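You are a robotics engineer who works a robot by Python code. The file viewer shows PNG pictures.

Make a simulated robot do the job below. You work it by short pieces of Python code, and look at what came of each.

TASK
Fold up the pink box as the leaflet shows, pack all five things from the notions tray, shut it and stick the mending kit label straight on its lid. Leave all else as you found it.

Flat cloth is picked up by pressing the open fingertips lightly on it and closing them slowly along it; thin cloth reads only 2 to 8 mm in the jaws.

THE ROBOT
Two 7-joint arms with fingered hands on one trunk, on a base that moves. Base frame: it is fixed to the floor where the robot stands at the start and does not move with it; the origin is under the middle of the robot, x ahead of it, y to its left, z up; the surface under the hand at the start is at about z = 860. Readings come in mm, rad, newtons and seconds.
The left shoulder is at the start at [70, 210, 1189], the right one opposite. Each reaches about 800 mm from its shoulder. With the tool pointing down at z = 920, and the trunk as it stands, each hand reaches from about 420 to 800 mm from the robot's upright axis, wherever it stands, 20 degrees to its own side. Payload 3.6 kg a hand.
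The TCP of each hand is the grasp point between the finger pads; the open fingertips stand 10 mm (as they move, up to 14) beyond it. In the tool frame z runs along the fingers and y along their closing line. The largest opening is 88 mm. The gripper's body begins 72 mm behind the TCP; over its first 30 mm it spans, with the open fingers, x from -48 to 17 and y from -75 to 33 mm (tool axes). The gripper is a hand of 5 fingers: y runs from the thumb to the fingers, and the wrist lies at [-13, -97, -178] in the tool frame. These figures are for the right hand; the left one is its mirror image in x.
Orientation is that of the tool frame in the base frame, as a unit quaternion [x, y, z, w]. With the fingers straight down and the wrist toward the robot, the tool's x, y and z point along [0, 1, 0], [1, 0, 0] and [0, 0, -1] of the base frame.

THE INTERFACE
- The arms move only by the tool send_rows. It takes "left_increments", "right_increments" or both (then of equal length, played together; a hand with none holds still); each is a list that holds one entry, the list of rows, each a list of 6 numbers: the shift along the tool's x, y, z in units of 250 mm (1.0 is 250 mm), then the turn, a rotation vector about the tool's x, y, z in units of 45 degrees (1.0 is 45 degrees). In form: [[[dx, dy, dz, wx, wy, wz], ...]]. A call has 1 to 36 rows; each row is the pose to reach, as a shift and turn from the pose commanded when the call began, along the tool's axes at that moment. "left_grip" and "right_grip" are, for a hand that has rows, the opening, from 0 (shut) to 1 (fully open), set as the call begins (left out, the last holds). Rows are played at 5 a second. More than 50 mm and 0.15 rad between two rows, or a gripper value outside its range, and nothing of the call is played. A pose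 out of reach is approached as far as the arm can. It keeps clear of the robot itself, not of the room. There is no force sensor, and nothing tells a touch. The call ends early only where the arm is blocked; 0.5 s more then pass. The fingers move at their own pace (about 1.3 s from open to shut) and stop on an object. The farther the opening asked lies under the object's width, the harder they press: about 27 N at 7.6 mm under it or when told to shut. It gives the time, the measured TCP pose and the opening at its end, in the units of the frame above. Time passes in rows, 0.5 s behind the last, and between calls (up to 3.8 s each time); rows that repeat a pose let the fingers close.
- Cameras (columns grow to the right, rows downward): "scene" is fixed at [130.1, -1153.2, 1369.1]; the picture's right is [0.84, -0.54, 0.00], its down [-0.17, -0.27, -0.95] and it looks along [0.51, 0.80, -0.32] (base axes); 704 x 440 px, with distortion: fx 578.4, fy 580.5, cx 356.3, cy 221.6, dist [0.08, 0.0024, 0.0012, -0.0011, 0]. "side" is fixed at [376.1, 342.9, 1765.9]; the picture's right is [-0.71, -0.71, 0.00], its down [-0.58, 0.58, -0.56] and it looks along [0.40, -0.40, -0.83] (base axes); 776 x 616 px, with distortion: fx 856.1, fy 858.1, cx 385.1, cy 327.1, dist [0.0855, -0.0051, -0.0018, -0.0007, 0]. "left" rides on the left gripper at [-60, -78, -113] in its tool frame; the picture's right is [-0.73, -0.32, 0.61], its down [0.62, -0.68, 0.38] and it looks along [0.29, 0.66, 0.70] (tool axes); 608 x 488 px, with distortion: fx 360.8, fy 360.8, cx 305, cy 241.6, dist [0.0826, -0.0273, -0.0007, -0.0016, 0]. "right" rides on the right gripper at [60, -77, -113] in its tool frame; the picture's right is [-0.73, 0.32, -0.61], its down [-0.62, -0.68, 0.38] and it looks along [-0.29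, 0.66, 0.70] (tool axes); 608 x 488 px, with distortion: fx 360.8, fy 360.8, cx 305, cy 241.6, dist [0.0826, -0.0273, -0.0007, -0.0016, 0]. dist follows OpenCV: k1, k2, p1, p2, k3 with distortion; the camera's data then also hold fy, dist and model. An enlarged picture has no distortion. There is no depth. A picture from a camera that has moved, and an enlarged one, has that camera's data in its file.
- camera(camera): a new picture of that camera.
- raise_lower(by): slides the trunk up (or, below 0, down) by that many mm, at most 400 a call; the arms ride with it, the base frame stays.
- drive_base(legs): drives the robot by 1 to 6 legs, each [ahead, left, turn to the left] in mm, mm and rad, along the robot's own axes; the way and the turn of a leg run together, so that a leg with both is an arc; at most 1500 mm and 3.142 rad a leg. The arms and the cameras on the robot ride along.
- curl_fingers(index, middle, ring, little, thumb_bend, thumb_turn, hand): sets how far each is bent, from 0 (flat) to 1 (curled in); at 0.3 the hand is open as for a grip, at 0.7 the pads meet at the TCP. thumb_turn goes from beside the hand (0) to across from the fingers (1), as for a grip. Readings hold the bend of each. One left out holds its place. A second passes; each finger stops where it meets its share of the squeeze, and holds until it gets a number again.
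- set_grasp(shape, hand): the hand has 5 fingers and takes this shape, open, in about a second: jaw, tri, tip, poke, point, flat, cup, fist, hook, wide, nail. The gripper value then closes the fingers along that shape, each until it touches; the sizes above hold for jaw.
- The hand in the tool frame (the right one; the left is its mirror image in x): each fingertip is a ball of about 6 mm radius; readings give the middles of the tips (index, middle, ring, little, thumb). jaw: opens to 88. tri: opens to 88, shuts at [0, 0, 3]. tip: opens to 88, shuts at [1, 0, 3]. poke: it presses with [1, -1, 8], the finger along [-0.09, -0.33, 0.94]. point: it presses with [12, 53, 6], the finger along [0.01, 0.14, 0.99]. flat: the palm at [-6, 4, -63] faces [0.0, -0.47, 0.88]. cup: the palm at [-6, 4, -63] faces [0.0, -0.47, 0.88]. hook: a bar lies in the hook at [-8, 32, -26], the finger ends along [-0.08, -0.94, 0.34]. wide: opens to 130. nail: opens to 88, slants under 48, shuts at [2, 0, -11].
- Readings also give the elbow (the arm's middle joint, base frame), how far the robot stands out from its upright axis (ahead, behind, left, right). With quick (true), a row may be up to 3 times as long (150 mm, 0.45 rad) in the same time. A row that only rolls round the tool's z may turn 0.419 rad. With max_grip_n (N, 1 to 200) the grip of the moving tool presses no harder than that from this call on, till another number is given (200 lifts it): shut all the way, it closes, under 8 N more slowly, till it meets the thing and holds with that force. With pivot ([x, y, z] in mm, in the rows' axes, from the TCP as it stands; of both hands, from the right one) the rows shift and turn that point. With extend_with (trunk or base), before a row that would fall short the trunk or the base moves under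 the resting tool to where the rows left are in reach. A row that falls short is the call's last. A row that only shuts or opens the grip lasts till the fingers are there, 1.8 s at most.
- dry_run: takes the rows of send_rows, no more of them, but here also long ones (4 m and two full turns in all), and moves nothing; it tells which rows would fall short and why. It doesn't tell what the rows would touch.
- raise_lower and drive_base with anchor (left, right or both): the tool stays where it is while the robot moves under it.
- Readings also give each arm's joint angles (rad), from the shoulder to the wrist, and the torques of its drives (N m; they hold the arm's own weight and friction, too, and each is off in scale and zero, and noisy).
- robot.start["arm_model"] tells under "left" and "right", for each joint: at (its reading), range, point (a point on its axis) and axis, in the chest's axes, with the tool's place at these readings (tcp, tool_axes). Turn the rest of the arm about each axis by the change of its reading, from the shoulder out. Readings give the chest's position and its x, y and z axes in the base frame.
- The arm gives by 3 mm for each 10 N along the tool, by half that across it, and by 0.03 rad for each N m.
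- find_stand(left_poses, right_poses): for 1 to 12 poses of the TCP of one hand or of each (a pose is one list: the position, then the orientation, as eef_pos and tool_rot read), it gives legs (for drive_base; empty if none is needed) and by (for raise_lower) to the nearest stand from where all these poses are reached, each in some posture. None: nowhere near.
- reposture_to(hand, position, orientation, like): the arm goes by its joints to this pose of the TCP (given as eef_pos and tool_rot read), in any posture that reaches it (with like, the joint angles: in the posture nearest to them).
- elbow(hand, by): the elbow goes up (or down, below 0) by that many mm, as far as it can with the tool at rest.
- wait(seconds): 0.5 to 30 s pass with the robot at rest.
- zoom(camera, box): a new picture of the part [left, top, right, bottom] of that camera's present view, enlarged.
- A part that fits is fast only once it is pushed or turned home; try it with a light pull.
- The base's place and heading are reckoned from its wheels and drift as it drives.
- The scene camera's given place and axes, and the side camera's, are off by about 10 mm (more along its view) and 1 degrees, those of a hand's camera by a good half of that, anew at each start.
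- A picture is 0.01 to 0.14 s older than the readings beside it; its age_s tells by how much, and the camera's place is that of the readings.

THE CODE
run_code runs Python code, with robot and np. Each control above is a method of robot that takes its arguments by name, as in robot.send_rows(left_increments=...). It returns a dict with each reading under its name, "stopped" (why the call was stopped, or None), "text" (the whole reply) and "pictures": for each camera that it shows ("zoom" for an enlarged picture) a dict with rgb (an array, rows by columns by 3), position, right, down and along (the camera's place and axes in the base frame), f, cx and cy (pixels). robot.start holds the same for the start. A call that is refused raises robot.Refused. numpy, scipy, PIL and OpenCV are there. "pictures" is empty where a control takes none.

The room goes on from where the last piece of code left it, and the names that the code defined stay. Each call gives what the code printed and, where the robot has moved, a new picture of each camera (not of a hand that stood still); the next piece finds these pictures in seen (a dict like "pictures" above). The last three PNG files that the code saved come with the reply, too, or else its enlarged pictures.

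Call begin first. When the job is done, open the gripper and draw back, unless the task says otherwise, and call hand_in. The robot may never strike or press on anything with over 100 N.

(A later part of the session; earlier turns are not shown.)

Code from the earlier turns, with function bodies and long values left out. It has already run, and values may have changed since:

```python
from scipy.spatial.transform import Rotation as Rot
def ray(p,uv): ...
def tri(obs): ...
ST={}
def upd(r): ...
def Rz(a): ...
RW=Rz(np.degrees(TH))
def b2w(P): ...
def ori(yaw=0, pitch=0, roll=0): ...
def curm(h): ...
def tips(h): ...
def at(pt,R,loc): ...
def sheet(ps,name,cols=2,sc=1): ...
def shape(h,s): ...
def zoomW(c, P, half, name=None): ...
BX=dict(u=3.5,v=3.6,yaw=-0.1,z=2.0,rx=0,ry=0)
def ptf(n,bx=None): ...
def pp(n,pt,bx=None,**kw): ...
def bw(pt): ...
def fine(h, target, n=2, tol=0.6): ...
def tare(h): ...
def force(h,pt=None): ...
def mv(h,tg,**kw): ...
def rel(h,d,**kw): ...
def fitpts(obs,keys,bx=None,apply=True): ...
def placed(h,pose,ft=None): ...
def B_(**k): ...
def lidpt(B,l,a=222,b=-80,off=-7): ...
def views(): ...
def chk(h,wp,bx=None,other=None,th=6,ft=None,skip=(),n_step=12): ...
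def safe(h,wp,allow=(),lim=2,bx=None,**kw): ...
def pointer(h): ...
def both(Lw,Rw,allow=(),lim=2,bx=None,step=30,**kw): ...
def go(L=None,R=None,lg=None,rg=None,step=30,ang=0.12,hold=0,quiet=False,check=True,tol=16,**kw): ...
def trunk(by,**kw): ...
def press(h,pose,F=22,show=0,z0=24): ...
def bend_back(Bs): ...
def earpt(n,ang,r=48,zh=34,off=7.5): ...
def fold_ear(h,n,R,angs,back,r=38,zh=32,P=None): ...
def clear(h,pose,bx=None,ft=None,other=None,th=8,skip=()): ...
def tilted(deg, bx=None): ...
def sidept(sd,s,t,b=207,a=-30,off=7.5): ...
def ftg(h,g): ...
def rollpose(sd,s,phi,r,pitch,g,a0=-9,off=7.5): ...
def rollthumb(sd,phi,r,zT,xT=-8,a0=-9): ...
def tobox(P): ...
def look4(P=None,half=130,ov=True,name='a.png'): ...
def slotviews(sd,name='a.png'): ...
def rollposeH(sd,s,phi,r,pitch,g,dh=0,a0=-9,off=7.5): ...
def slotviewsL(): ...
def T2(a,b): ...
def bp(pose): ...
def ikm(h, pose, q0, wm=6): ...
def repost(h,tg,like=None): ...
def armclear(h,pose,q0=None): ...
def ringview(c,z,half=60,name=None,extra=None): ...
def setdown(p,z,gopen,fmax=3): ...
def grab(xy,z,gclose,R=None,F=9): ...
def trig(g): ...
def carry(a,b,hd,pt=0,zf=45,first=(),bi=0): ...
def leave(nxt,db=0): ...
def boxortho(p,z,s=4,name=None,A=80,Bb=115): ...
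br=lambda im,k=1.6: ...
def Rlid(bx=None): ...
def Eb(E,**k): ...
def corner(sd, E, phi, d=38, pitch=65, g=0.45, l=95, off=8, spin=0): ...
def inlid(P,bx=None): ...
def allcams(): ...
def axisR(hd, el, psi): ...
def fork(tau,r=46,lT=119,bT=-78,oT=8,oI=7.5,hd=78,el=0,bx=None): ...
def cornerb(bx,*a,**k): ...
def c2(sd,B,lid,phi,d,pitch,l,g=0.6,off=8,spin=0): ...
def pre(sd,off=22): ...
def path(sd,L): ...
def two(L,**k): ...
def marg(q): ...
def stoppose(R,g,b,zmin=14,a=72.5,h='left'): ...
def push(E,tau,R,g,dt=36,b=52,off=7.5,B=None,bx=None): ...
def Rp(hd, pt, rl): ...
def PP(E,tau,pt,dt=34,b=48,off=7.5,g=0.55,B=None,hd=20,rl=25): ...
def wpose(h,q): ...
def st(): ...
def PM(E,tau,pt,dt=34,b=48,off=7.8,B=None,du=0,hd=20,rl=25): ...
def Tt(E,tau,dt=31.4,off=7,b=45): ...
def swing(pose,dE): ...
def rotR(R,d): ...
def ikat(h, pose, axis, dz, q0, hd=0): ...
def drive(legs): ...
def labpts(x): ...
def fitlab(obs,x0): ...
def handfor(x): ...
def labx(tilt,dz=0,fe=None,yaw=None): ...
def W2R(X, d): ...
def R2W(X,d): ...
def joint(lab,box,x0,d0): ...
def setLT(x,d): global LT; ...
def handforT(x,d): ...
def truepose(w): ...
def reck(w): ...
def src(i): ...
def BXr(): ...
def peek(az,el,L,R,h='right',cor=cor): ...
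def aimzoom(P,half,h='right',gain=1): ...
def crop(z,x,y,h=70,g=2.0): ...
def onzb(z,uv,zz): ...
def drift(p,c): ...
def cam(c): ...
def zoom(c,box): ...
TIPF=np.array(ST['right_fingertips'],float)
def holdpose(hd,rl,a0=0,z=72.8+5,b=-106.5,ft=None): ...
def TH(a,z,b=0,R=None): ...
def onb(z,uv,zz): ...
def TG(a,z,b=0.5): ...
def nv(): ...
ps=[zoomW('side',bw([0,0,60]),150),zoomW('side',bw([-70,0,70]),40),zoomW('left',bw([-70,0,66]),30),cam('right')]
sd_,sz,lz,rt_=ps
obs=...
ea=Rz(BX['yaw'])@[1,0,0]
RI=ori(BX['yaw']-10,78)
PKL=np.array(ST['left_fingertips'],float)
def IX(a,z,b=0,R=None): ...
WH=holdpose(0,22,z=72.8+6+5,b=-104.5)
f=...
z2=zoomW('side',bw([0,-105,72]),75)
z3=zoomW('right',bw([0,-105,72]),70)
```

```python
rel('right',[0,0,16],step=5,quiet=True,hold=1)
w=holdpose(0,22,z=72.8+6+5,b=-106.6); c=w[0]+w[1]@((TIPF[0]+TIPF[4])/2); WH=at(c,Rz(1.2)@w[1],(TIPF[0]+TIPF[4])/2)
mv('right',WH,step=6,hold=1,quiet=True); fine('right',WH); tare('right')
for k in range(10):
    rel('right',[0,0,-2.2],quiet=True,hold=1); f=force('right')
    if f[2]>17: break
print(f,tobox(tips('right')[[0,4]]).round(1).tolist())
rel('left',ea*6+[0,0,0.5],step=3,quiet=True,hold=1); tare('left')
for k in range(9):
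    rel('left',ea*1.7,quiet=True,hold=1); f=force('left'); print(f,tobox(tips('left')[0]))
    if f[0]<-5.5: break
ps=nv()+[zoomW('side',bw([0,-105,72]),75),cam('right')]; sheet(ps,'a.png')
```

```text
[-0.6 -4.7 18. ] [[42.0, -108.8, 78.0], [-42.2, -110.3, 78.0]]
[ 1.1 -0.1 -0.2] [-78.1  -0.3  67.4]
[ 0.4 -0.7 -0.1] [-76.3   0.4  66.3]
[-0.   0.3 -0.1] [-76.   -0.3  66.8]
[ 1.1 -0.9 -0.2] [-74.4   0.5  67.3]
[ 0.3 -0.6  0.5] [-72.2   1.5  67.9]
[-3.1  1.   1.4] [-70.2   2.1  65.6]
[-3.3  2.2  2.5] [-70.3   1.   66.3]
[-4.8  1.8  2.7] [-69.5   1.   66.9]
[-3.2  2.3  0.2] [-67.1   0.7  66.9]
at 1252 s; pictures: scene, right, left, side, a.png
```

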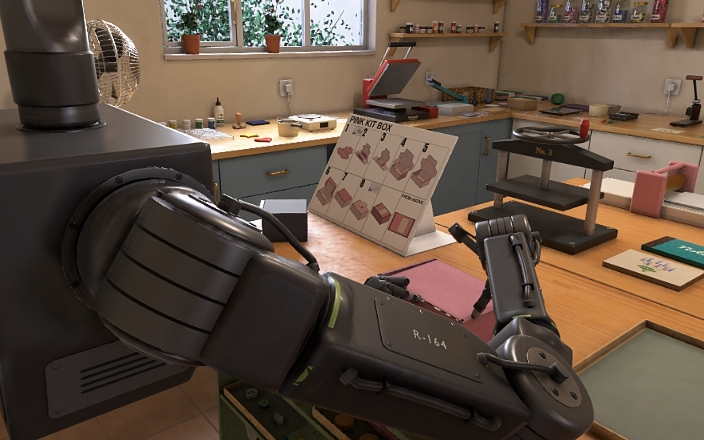

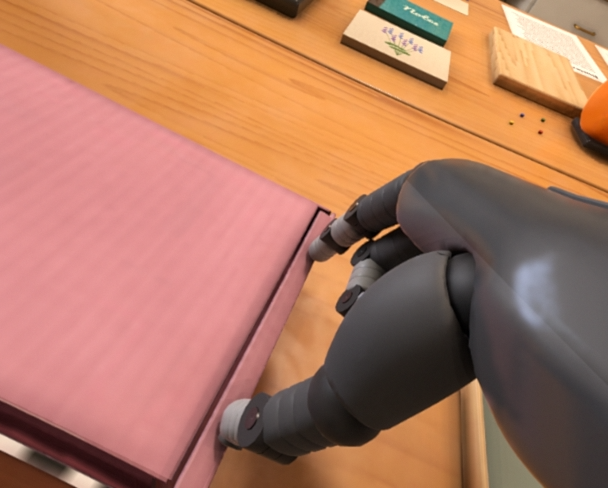

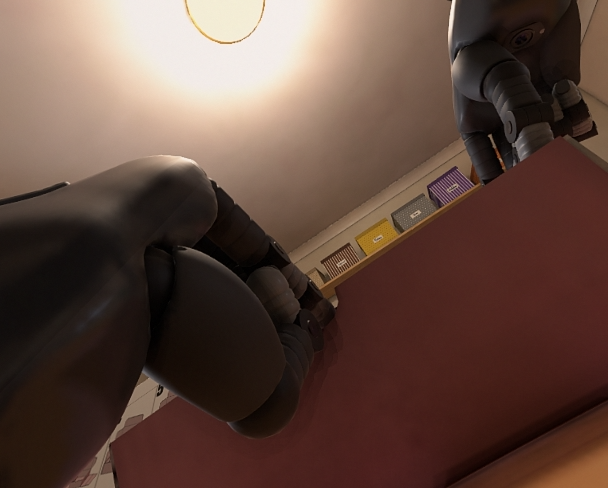

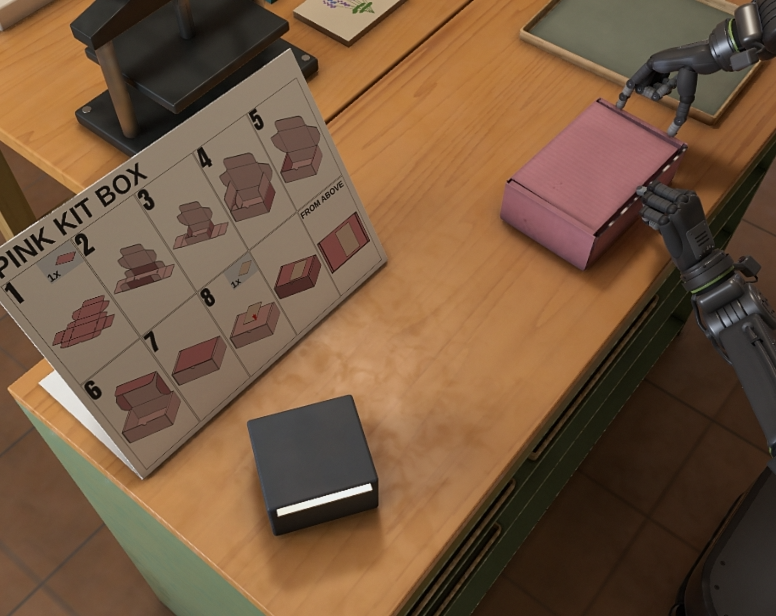

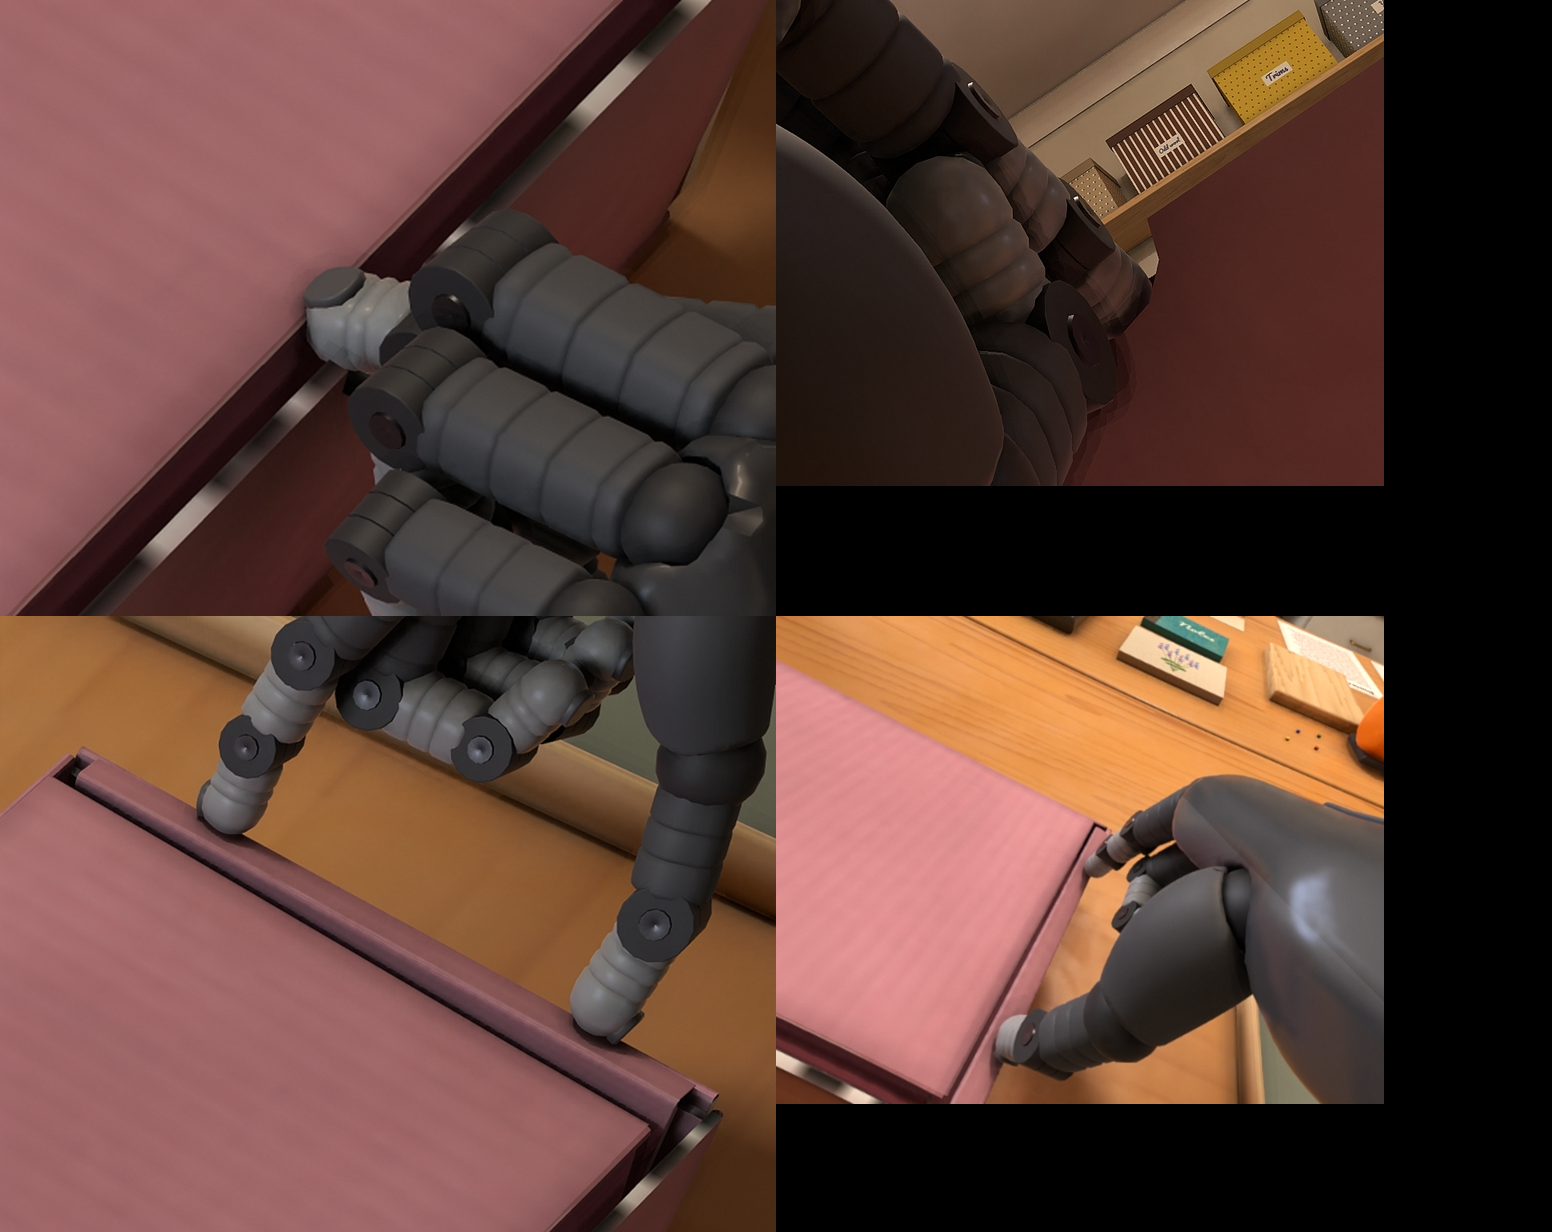

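```python
rel('left',-ea*4,quiet=True,hold=1); print(force('left'),tobox(tips('left')[0]))
rel('left',[0,0,-2.0],quiet=True,hold=1); print(force('left'),tobox(tips('left')[0]))
rel('left',ea*6,step=2,quiet=True,hold=1); print(force('left'),tobox(tips('left')[0]))
for k in range(4):
    rel('left',ea*0.4+[0,0,3],quiet=True,hold=1); f=force('left'); print(f,tobox(tips('left')[0]),force('right'))
ps=nv()+[zoomW('side',bw([0,-105,72]),75),cam('right')]; sheet(ps,'a.png')
```

```text
[ 1.3 -0.9 -0.1] [-64.9   1.7  67.5]
[ 2.  -0.6  0.6] [-67.5   1.5  65.7]
[-4.6  2.6  2.6] [-63.5   1.2  64.9]
[-2.3  2.   2.1] [-62.1   0.4  65.2] [-0.5 -4.6 15.9]
[ 0.7 -0.1  1.5] [-63.5  -0.3  66.4] [-1.4 -4.7 14.5]
[-0.1 -0.1 -0.4] [-60.2  -1.2  73.9] [-1.  -3.4 12.8]
[ 2.  -0.9 -0.5] [-60.3   0.8  74.9] [-0.5 -3.3 12.9]
at 1259 s; pictures: scene, right, left, side, a.png
```

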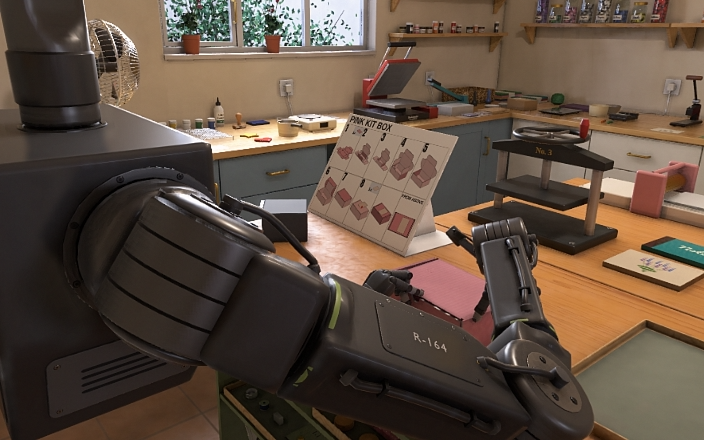

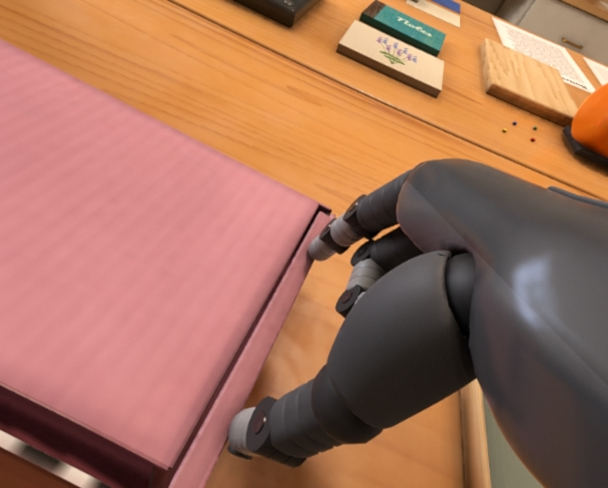

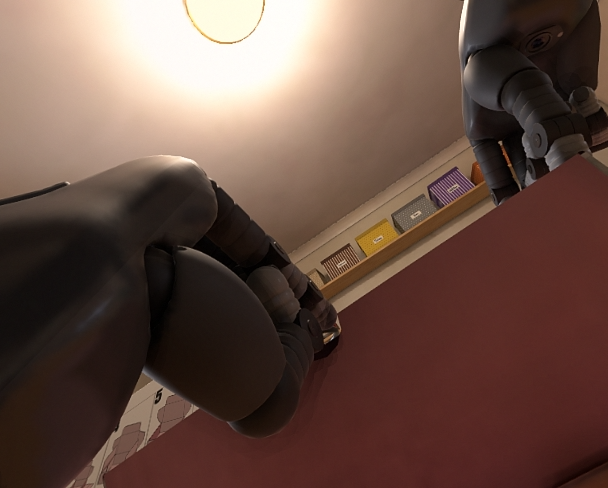

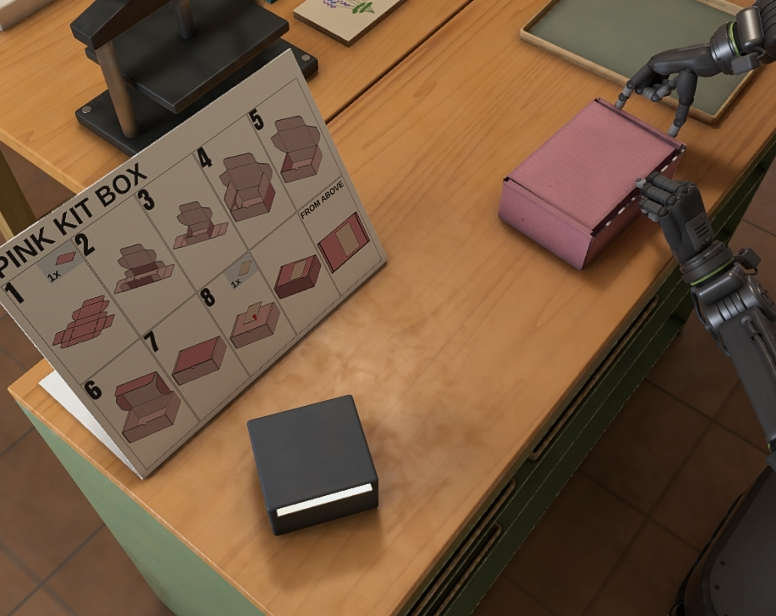

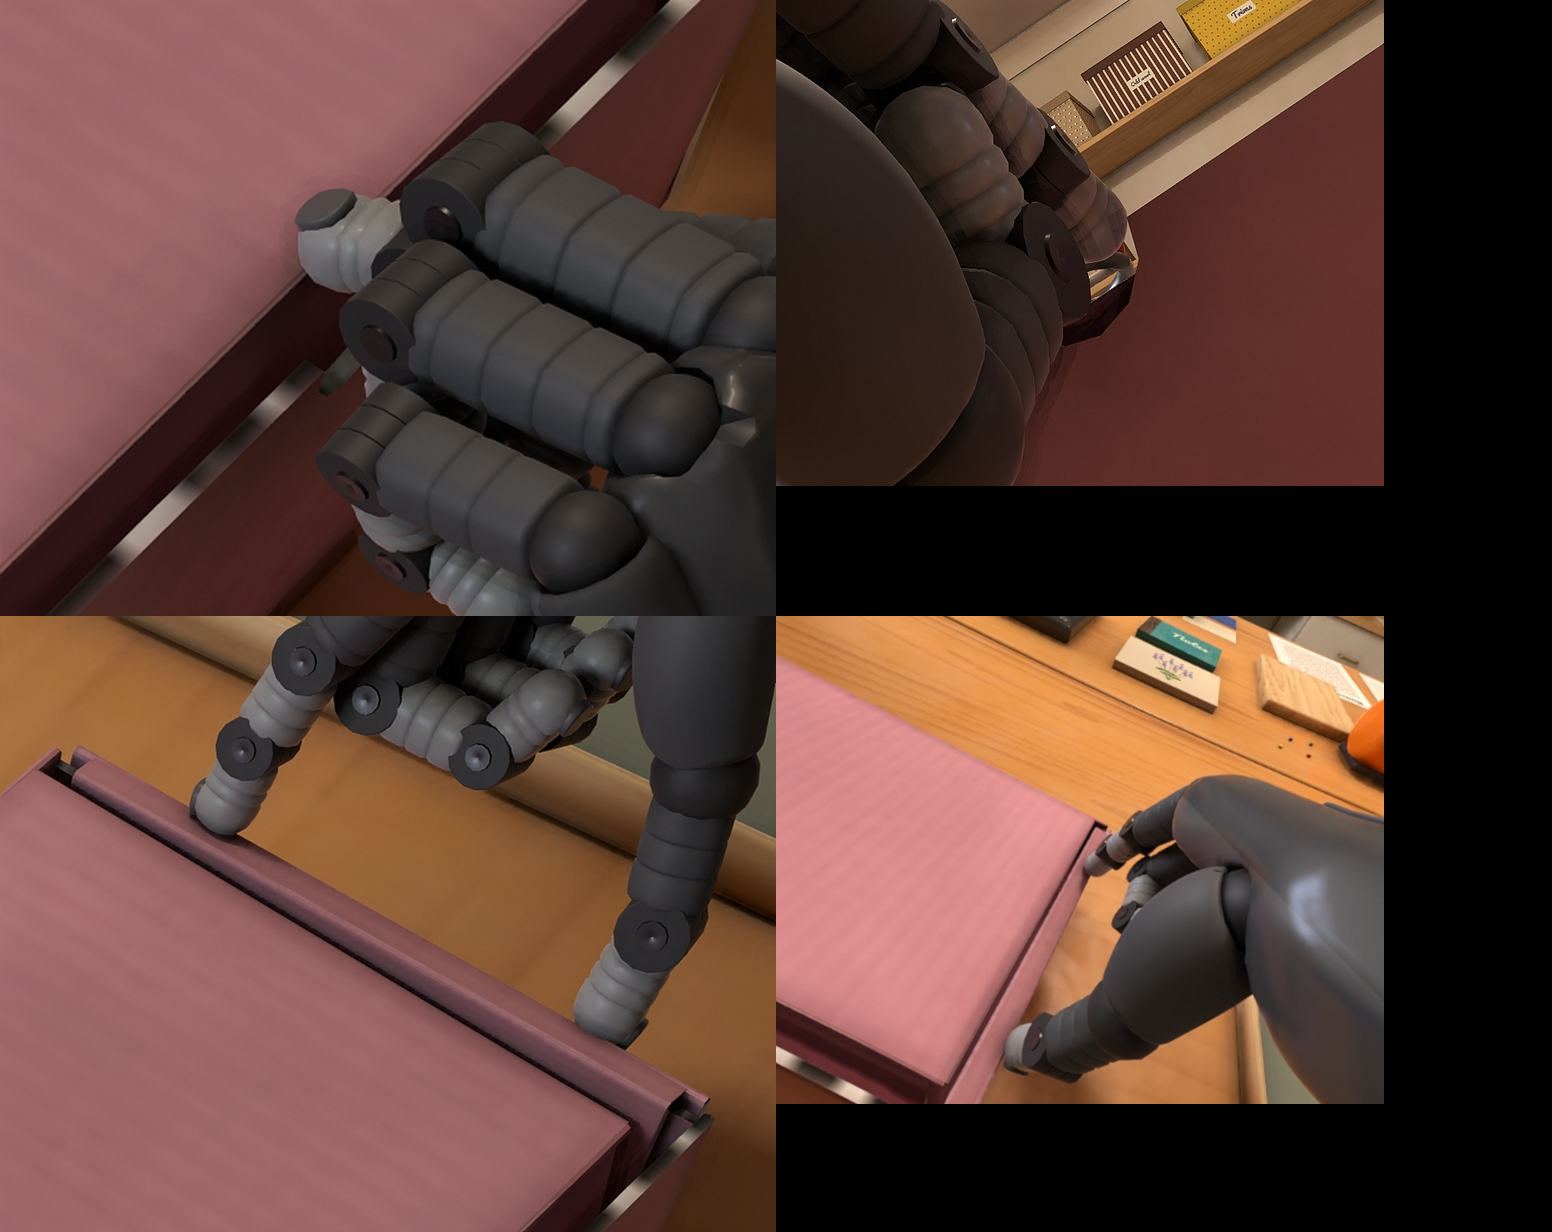

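```python
rel('left',-ea*6+[0,0,3],quiet=True); rel('left',-ea*35+[0,0,0],step=10,hold=1,quiet=True)
rel('right',[0,-3,16],step=5,quiet=True); rel('right',[0,-15,30],step=10,quiet=True,hold=1)
ps=[zoomW('side',bw([0,0,50]),150),cam('right'),cam('left'),zoomW('scene',bw([0,0,50]),150)]
sheet(ps,'a.png')
```

```text
at 1264 s; pictures: scene, right, left, side, a.png
```

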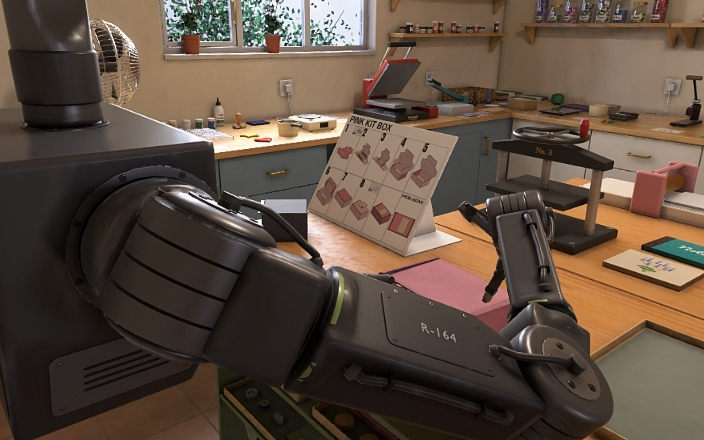

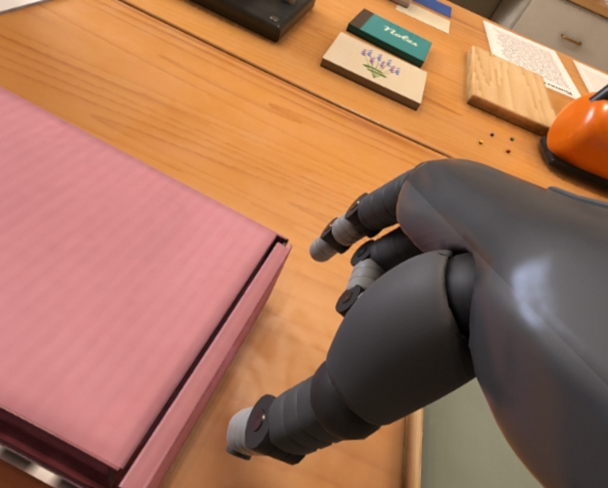

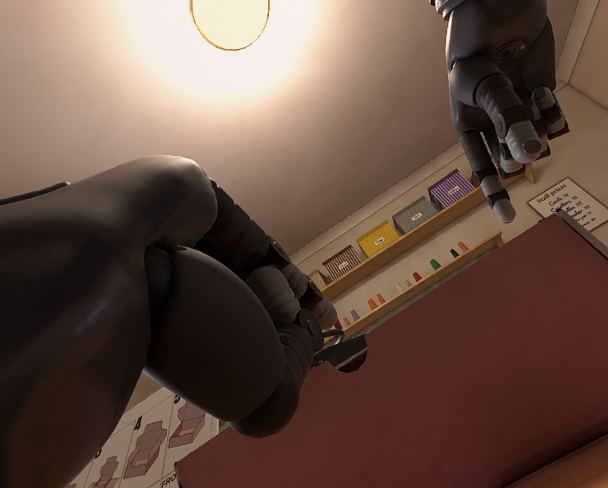

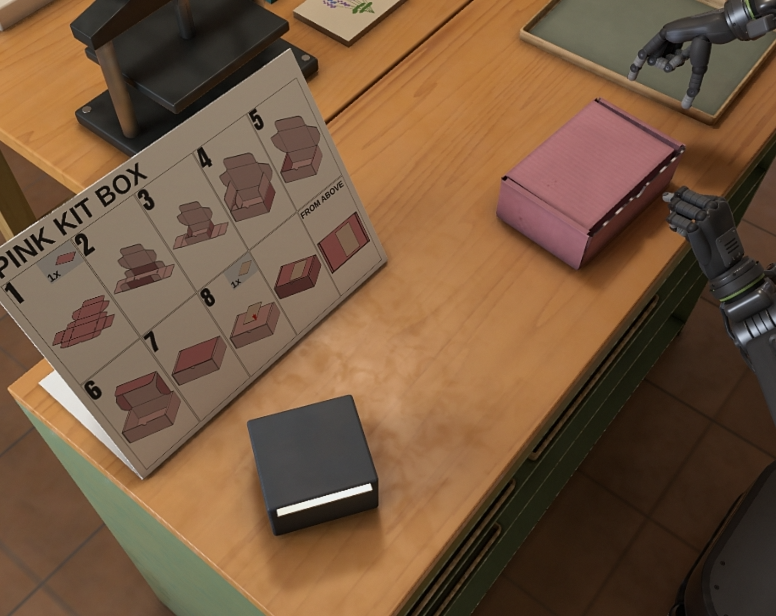

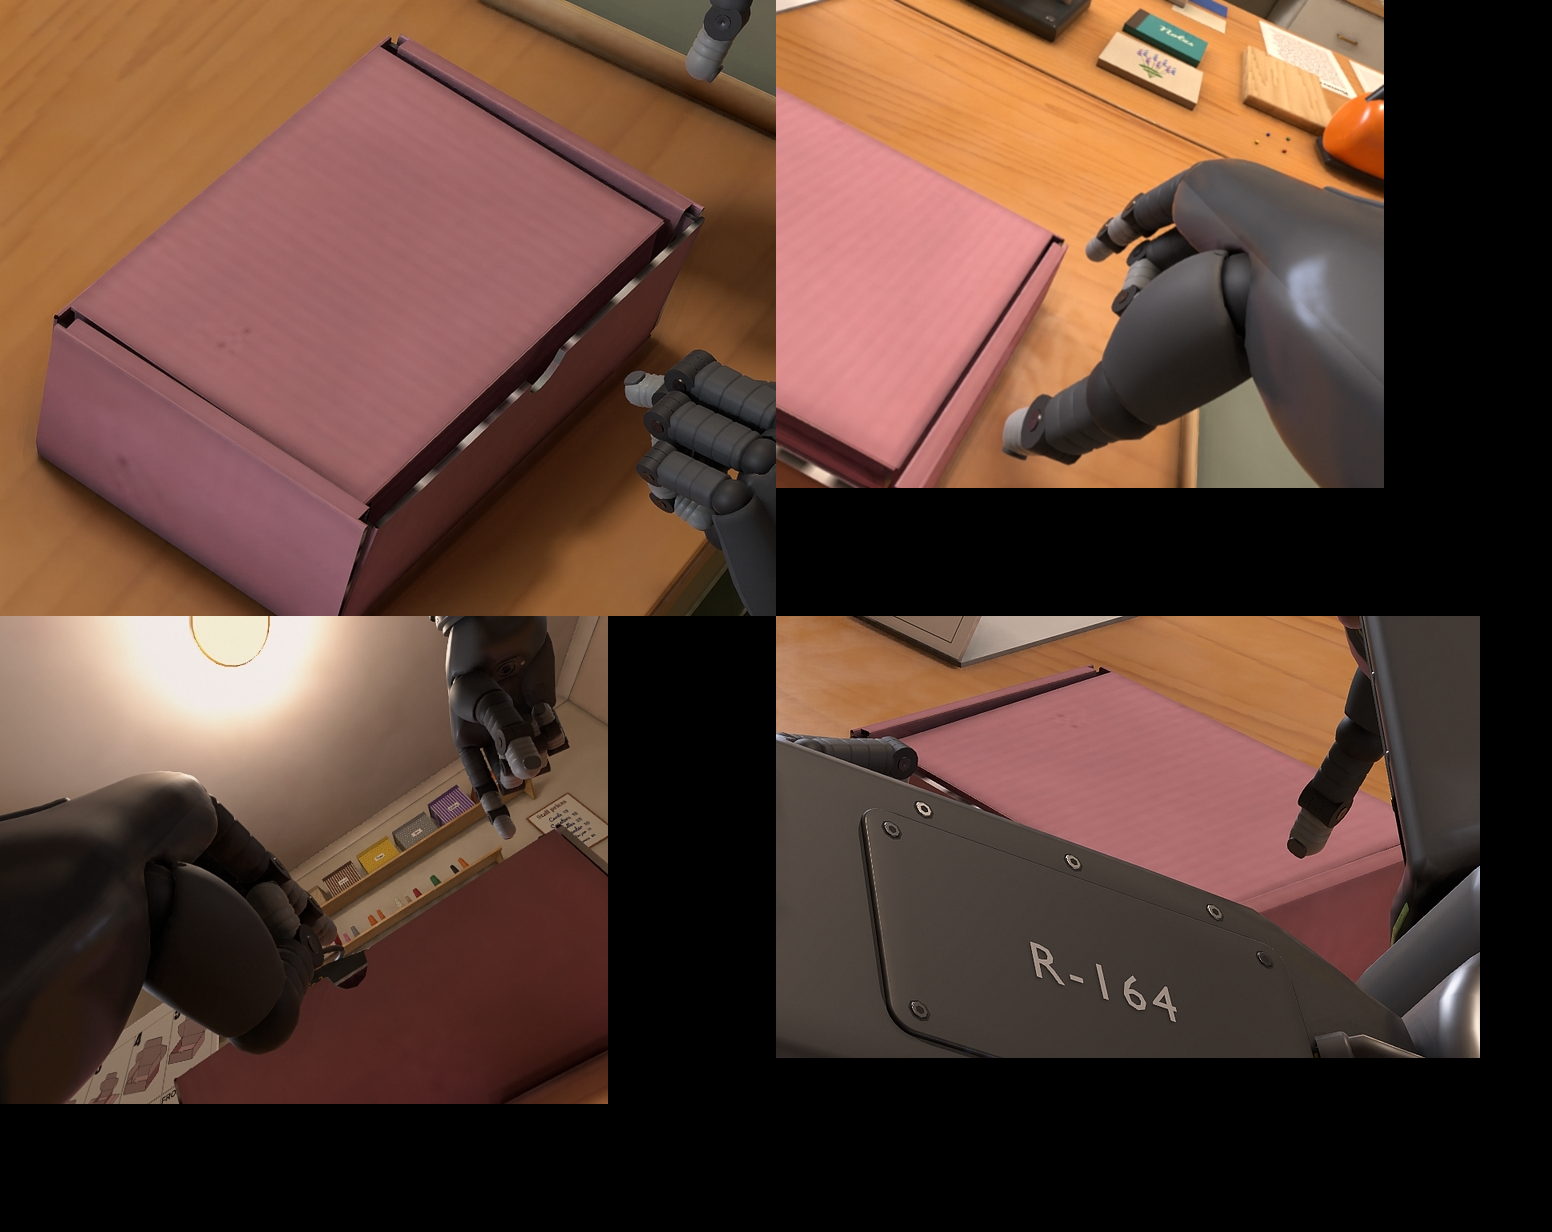

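```python
sd_,rt_,lf_,sc_=ps
obs=[(sd_,'sL',(71,177.5),(57,318)),(sd_,'sL',(-71,177.5),(365,523)),(sd_,'sR',(71,-177.5),(403,38)),(sd_,'sR',(-71,-177.5),(702,208)),(sd_,'sL',(71,108),(39,448)),
(sd_,'lid',(139.5,97,-1),(76,308)),(sd_,'lid',(275,97,-1),(367,500)),(sd_,'lid',(139.5,-97,-1),(380,46)),(sd_,'lid',(275,-97,-1),(663,220)),
(sd_,'F',(-139,11),(527,383)),(sd_,'F',(-139,-11),(566,346)),(sd_,'F',(-139,105),(375,527)),(sd_,'F',(-139,-105),(701,218)),
(rt_,'lid',(275,-97,-1),(899-776,469)),(rt_,'lid',(139.5,-97,-1),(1050-776,240)),(rt_,'sR',(71,-177.5),(1066-776,244)),
(lf_,'F',(-139,-11),(364,950-616)),(lf_,'F',(-139,105),(176,1080-616)),(lf_,'F',(-139,-105),(559,829-616)),(sc_,'lid',(139.5,97,-1),(1109-776,672-616))]
fitpts(obs,['u','v','yaw','F','B','lid'])
X,e=tri([(sd_,(663,220)),(rt_,(899-776,469))]); print('lid FR',tobox(b2w(X)),e, tobox(pp('lid',[275,-97,-1.5])), tobox(pp('F',[-139,0,0])), tobox(pp('B',[139.5,0,0])))
def pose2(pT,pI,ft,rl,i=0):
    # thumb tip at pT, finger i towards pI, rolled by rl about that line (0: tool z as near to down as can be)
    d=pI-pT; d/=np.linalg.norm(d); t=ft[i]-ft[4]; t/=np.linalg.norm(t)
    z=np.array([0,0,-1.]); z=z-d*(z@d); z/=np.linalg.norm(z); zt=np.array([0,0,1.]); zt=zt-t*(zt@t); zt/=np.linalg.norm(zt)
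    R=np.c_[np.cross(d,z),d,z]@np.c_[np.cross(t,zt),t,zt].T
    R=Rot.from_rotvec(d*np.radians(rl)).as_matrix()@R
    return at(pT,R,ft[4])
q0=np.array(ST['right_joint angles'])
F=TIPF.copy(); F[0,1]=49.5; F[4,1]=-50
for aT,bI in ((30,-22),(45,-15),(15,-32)):
    pT=bw([aT,-105.5,0])+[0,0,80]; pI=bw([82,bI,0])+[0,0,64]; print(np.linalg.norm(pI-pT))
    for rl in (-15,0,15):
        w=pose2(pT,pI,F,rl); q,e=ikm('right',w,q0); print(aT,bI,rl,np.round(w[0]),np.round(q,2),round(e,1),round(marg(q),2),[clear('right',w,B_(lid=180-BX['B']-E),ft=F,th=4,skip=('tR','iR','sR','eBR')) for E in (-2,30)])
```

```text
{'u': -29.9, 'v': -74.6, 'yaw': -5.3, 'F': 86.9, 'B': 87.9, 'lid': 93.5} res mm [3.4, 2.6, 1.9, 0.7, 0.6, 1.1, 1.1, 0.1, 1.6, 0.8, 2.1, 1.2, 0.3, 0.6, 4.9, 2.4, 0.9, 2.7, 3.0, 0.7]
lid FR [-62.9 -97.1  68.1] [0.6, 0.6] [-63.8 -97.   69.8] [-73.6   0.   71. ] [71.7 -0.  72.3]
99.61695315650101
30 -22 -15 [  20. -142.   75.] [ 1.4 -0.  -1.4  0.6  1.3 -0.9 -0.5] 0.0 0.37 [['idx-B -0', 'idx-lid -0'], ['idx-B -0', 'idx-lid -0', 'thumb-lid -8', 'thumb-dR -8']]
30 -22 0 [  20. -143.   75.] [ 1.4 -0.1 -1.5  0.2  1.8 -1.  -0.7] 13.5 0.16 [['idx-B 1', 'idx-lid 1'], ['idx-B 1', 'idx-lid 1', 'thumb-lid -4', 'thumb-dR -4']]
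30 -22 15 [  21. -143.   75.] [ 1.4 -0.1 -1.6  0.2  2.  -1.1 -0.7] 35.0 0.16 [['idx-B 3', 'idx-lid 3'], ['idx-B 3', 'idx-lid 3', 'thumb-lid -1', 'thumb-dR -1']]
99.04065134490789
45 -15 -15 [  28. -139.   75.] [ 1.4 -0.2 -1.3  0.2  1.4 -0.9 -0.9] 1.4 0.16 [['idx-B 0', 'idx-lid 0'], ['idx-B 0', 'idx-lid 0', 'thumb-lid -3', 'thumb-dR -3']]
45 -15 0 [  28. -140.   75.] [ 1.4 -0.1 -1.6  0.2  1.9 -1.  -0.9] 26.7 0.16 [['idx-B 2', 'idx-lid 2'], ['idx-B 2', 'idx-lid 2', 'thumb-lid -2', 'thumb-dR -2']]
45 -15 15 [  29. -140.   75.] [ 1.4 -0.1 -1.6  0.2  2.  -1.1 -0.8] 51.7 0.16 [['idx-B 3', 'idx-lid 4'], ['idx-B 3', 'idx-lid 4', 'thumb-lid -1', 'thumb-dR -1']]
100.67782324596335
15 -32 -15 [  12. -147.   75.] [ 1.4  0.  -1.5  0.7  1.2 -1.  -0.1] 0.0 0.43 [['idx-B -1', 'idx-lid -1'], ['idx-B -1', 'idx-lid -1', 'thumb-lid -7', 'thumb-dR -8']]
15 -32 0 [  12. -147.   75.] [ 1.4 -0.1 -1.2  0.2  1.4 -1.  -0.5] 0.1 0.2 [['idx-B 1', 'idx-lid 1'], ['idx-B 1', 'idx-lid 1', 'thumb-lid -4', 'thumb-dR -5']]
15 -32 15 [  13. -148.   75.] [ 1.4 -0.1 -1.5  0.2  1.9 -1.1 -0.5] 16.8 0.16 [['idx-B 2', 'idx-lid 2'], ['idx-B 2', 'idx-lid 2', 'thumb-lid -1', 'thumb-dR -1']]
at 1264 s; pictures: none, as the robot has not moved
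```

```python
BX['lid']=94.0
ea=Rz(BX['yaw'])@[1,0,0]; RI=ori(BX['yaw']-7,76)
WH=holdpose(0,18,z=72.8+6+5,b=-104.3)
safe('right',[(WH[0]+[0,0,15],WH[1]),WH],step=10,hold=1,quiet=True); fine('right',WH); tare('right')
print(tobox(tips('right')[[0,4]]).round(1).tolist())
z2=zoomW('side',bw([0,-105,72]),75)
for k in range(10):
    rel('right',[0,0,-2.2],quiet=True,hold=1); f=force('right')
    if f[2]>19: break
print(f,tobox(tips('right')[[0,4]]).round(1).tolist())
safe('left',[IX(-100,76),IX(-86,67)],step=10,hold=1,quiet=True)
def tipL(): return curm('left')[0]+curm('left')[1]@PKL[0]
for k in range(2):
    e=bw([-84,0,0])+[0,0,67]-tipL(); rel('left',e,quiet=True,hold=1)
print(tobox(tipL()))
ps=nv()+[zoomW('side',bw([0,-105,72]),75),cam('right')]; sheet(ps,'a.png')
```

```text
[[42.2, -103.4, 85.4], [-41.5, -104.2, 84.1]]
[-1.5 -3.5 20.9] [[40.9, -104.9, 76.8], [-42.6, -104.0, 78.0]]
[-83.1  -0.8  65.5]
at 1275 s; pictures: scene, right, left, side, a.png
```

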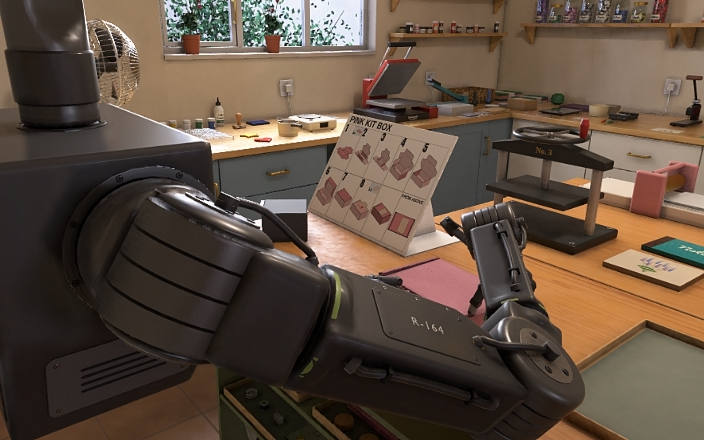

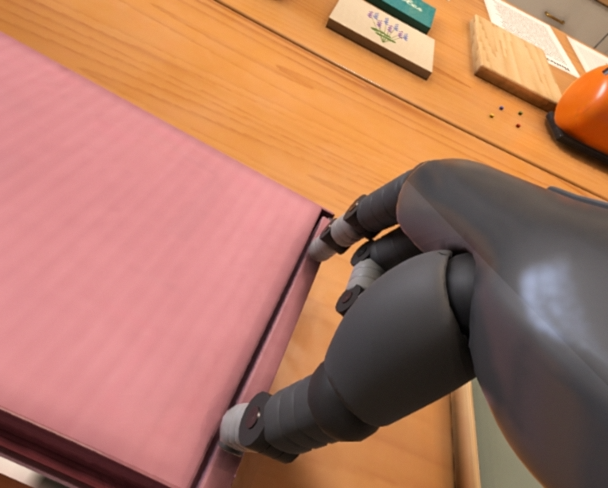

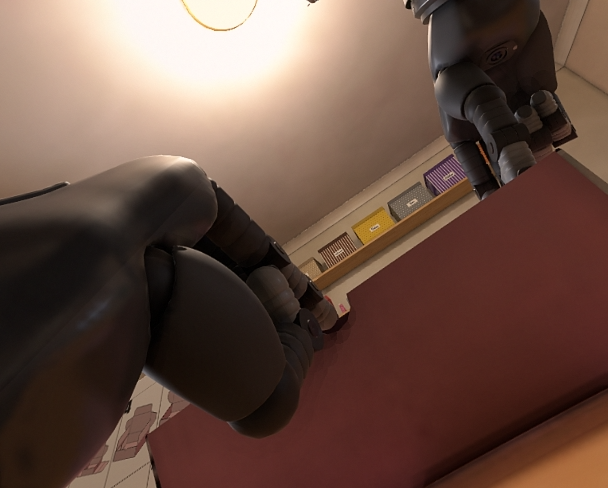

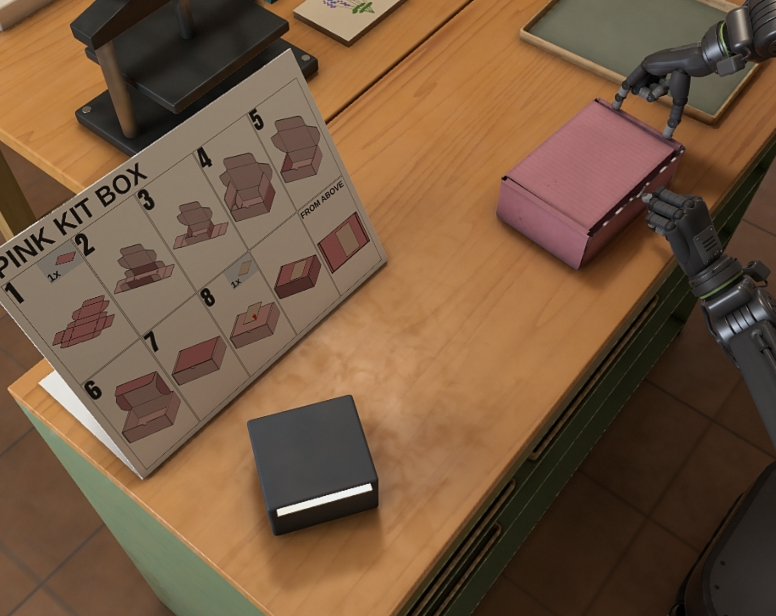

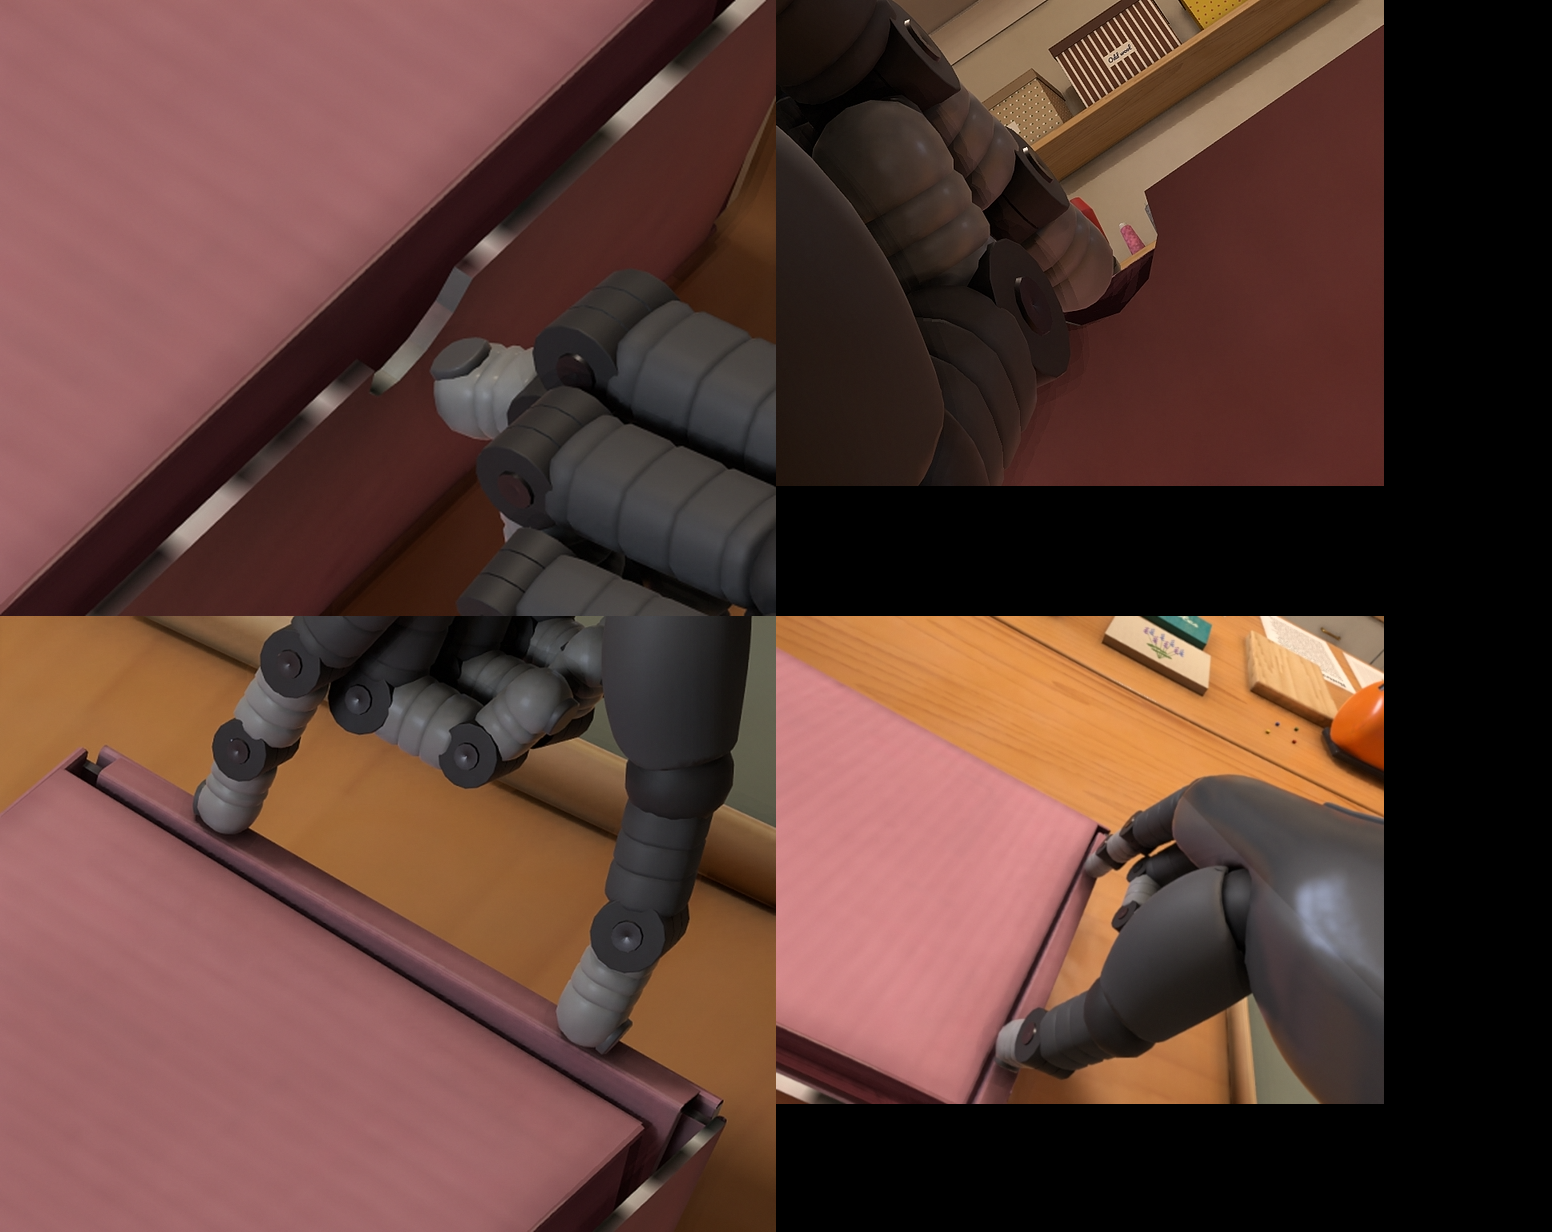

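```python
def favg(h,n=2):
    F=[force(h)]
    for k in range(n-1): upd(robot.wait(seconds=0.5)); F.append(force(h))
    return np.mean(F,0)
rel('left',ea*9+[0,0.6,0],step=3,quiet=True,hold=1); rel('left',ea*1.5+[0,0,-1.0],quiet=True,hold=1); tare('left'); print(tobox(tipL()))
for k in range(7):
    rel('left',ea*1.6,quiet=True,hold=0); f=favg('left'); print(f,tobox(tipL()),tobox(tips('left')[0]))
    if f[0]<-4: break
pa=zoomW('side',bw([-70,50,70]),70)
for k in range(4):
    rel('left',ea*1.2+[0,0,3],quiet=True,hold=0); f=favg('left'); print(f,tobox(tipL()),tobox(tips('left')[0]),force('right'))
ps=[pa,zoomW('side',bw([-70,50,70]),70),zoomW('side',bw([0,-105,72]),75),cam('right')]; sheet(ps,'a.png')
```

```text
[-71.6   0.2  66.9]
[-1.3 -0.1  0. ] [-70.6   1.   65.4] [-69.9   0.4  65.1]
[-1.   0.1  0.1] [-69.1   0.1  66. ] [-69.3  -0.3  65.2]
[-1.1 -0.4  0. ] [-68.5   0.5  66.3] [-68.2   0.3  67.2]
[-3.1  0.9  0.3] [-67.4   0.6  66.6] [-68.7   0.2  65.3]
[-5.5  1.8 -0.2] [-67.6   0.3  66.4] [-67.   -0.5  66.2]
[-4.5  1.5  0.2] [-64.5   0.9  69.6] [-63.1   0.4  70.7] [-4.4 -4.  21.1]
[-3.9  1.5 -0.5] [-64.4   1.5  71.8] [-64.6   1.7  70.3] [-4.3 -3.6 20.8]
[-3.9 -0.1 -0.3] [-61.8  -0.1  75. ] [-62.9   0.1  73.6] [-4.6 -3.6 20.3]
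[-1.5  0.3  0. ] [-60.5   0.4  79.6] [-63.2  -0.5  74.5] [-4.6 -3.9 20.8]
at 1289 s; pictures: scene, left, side, a.png
```

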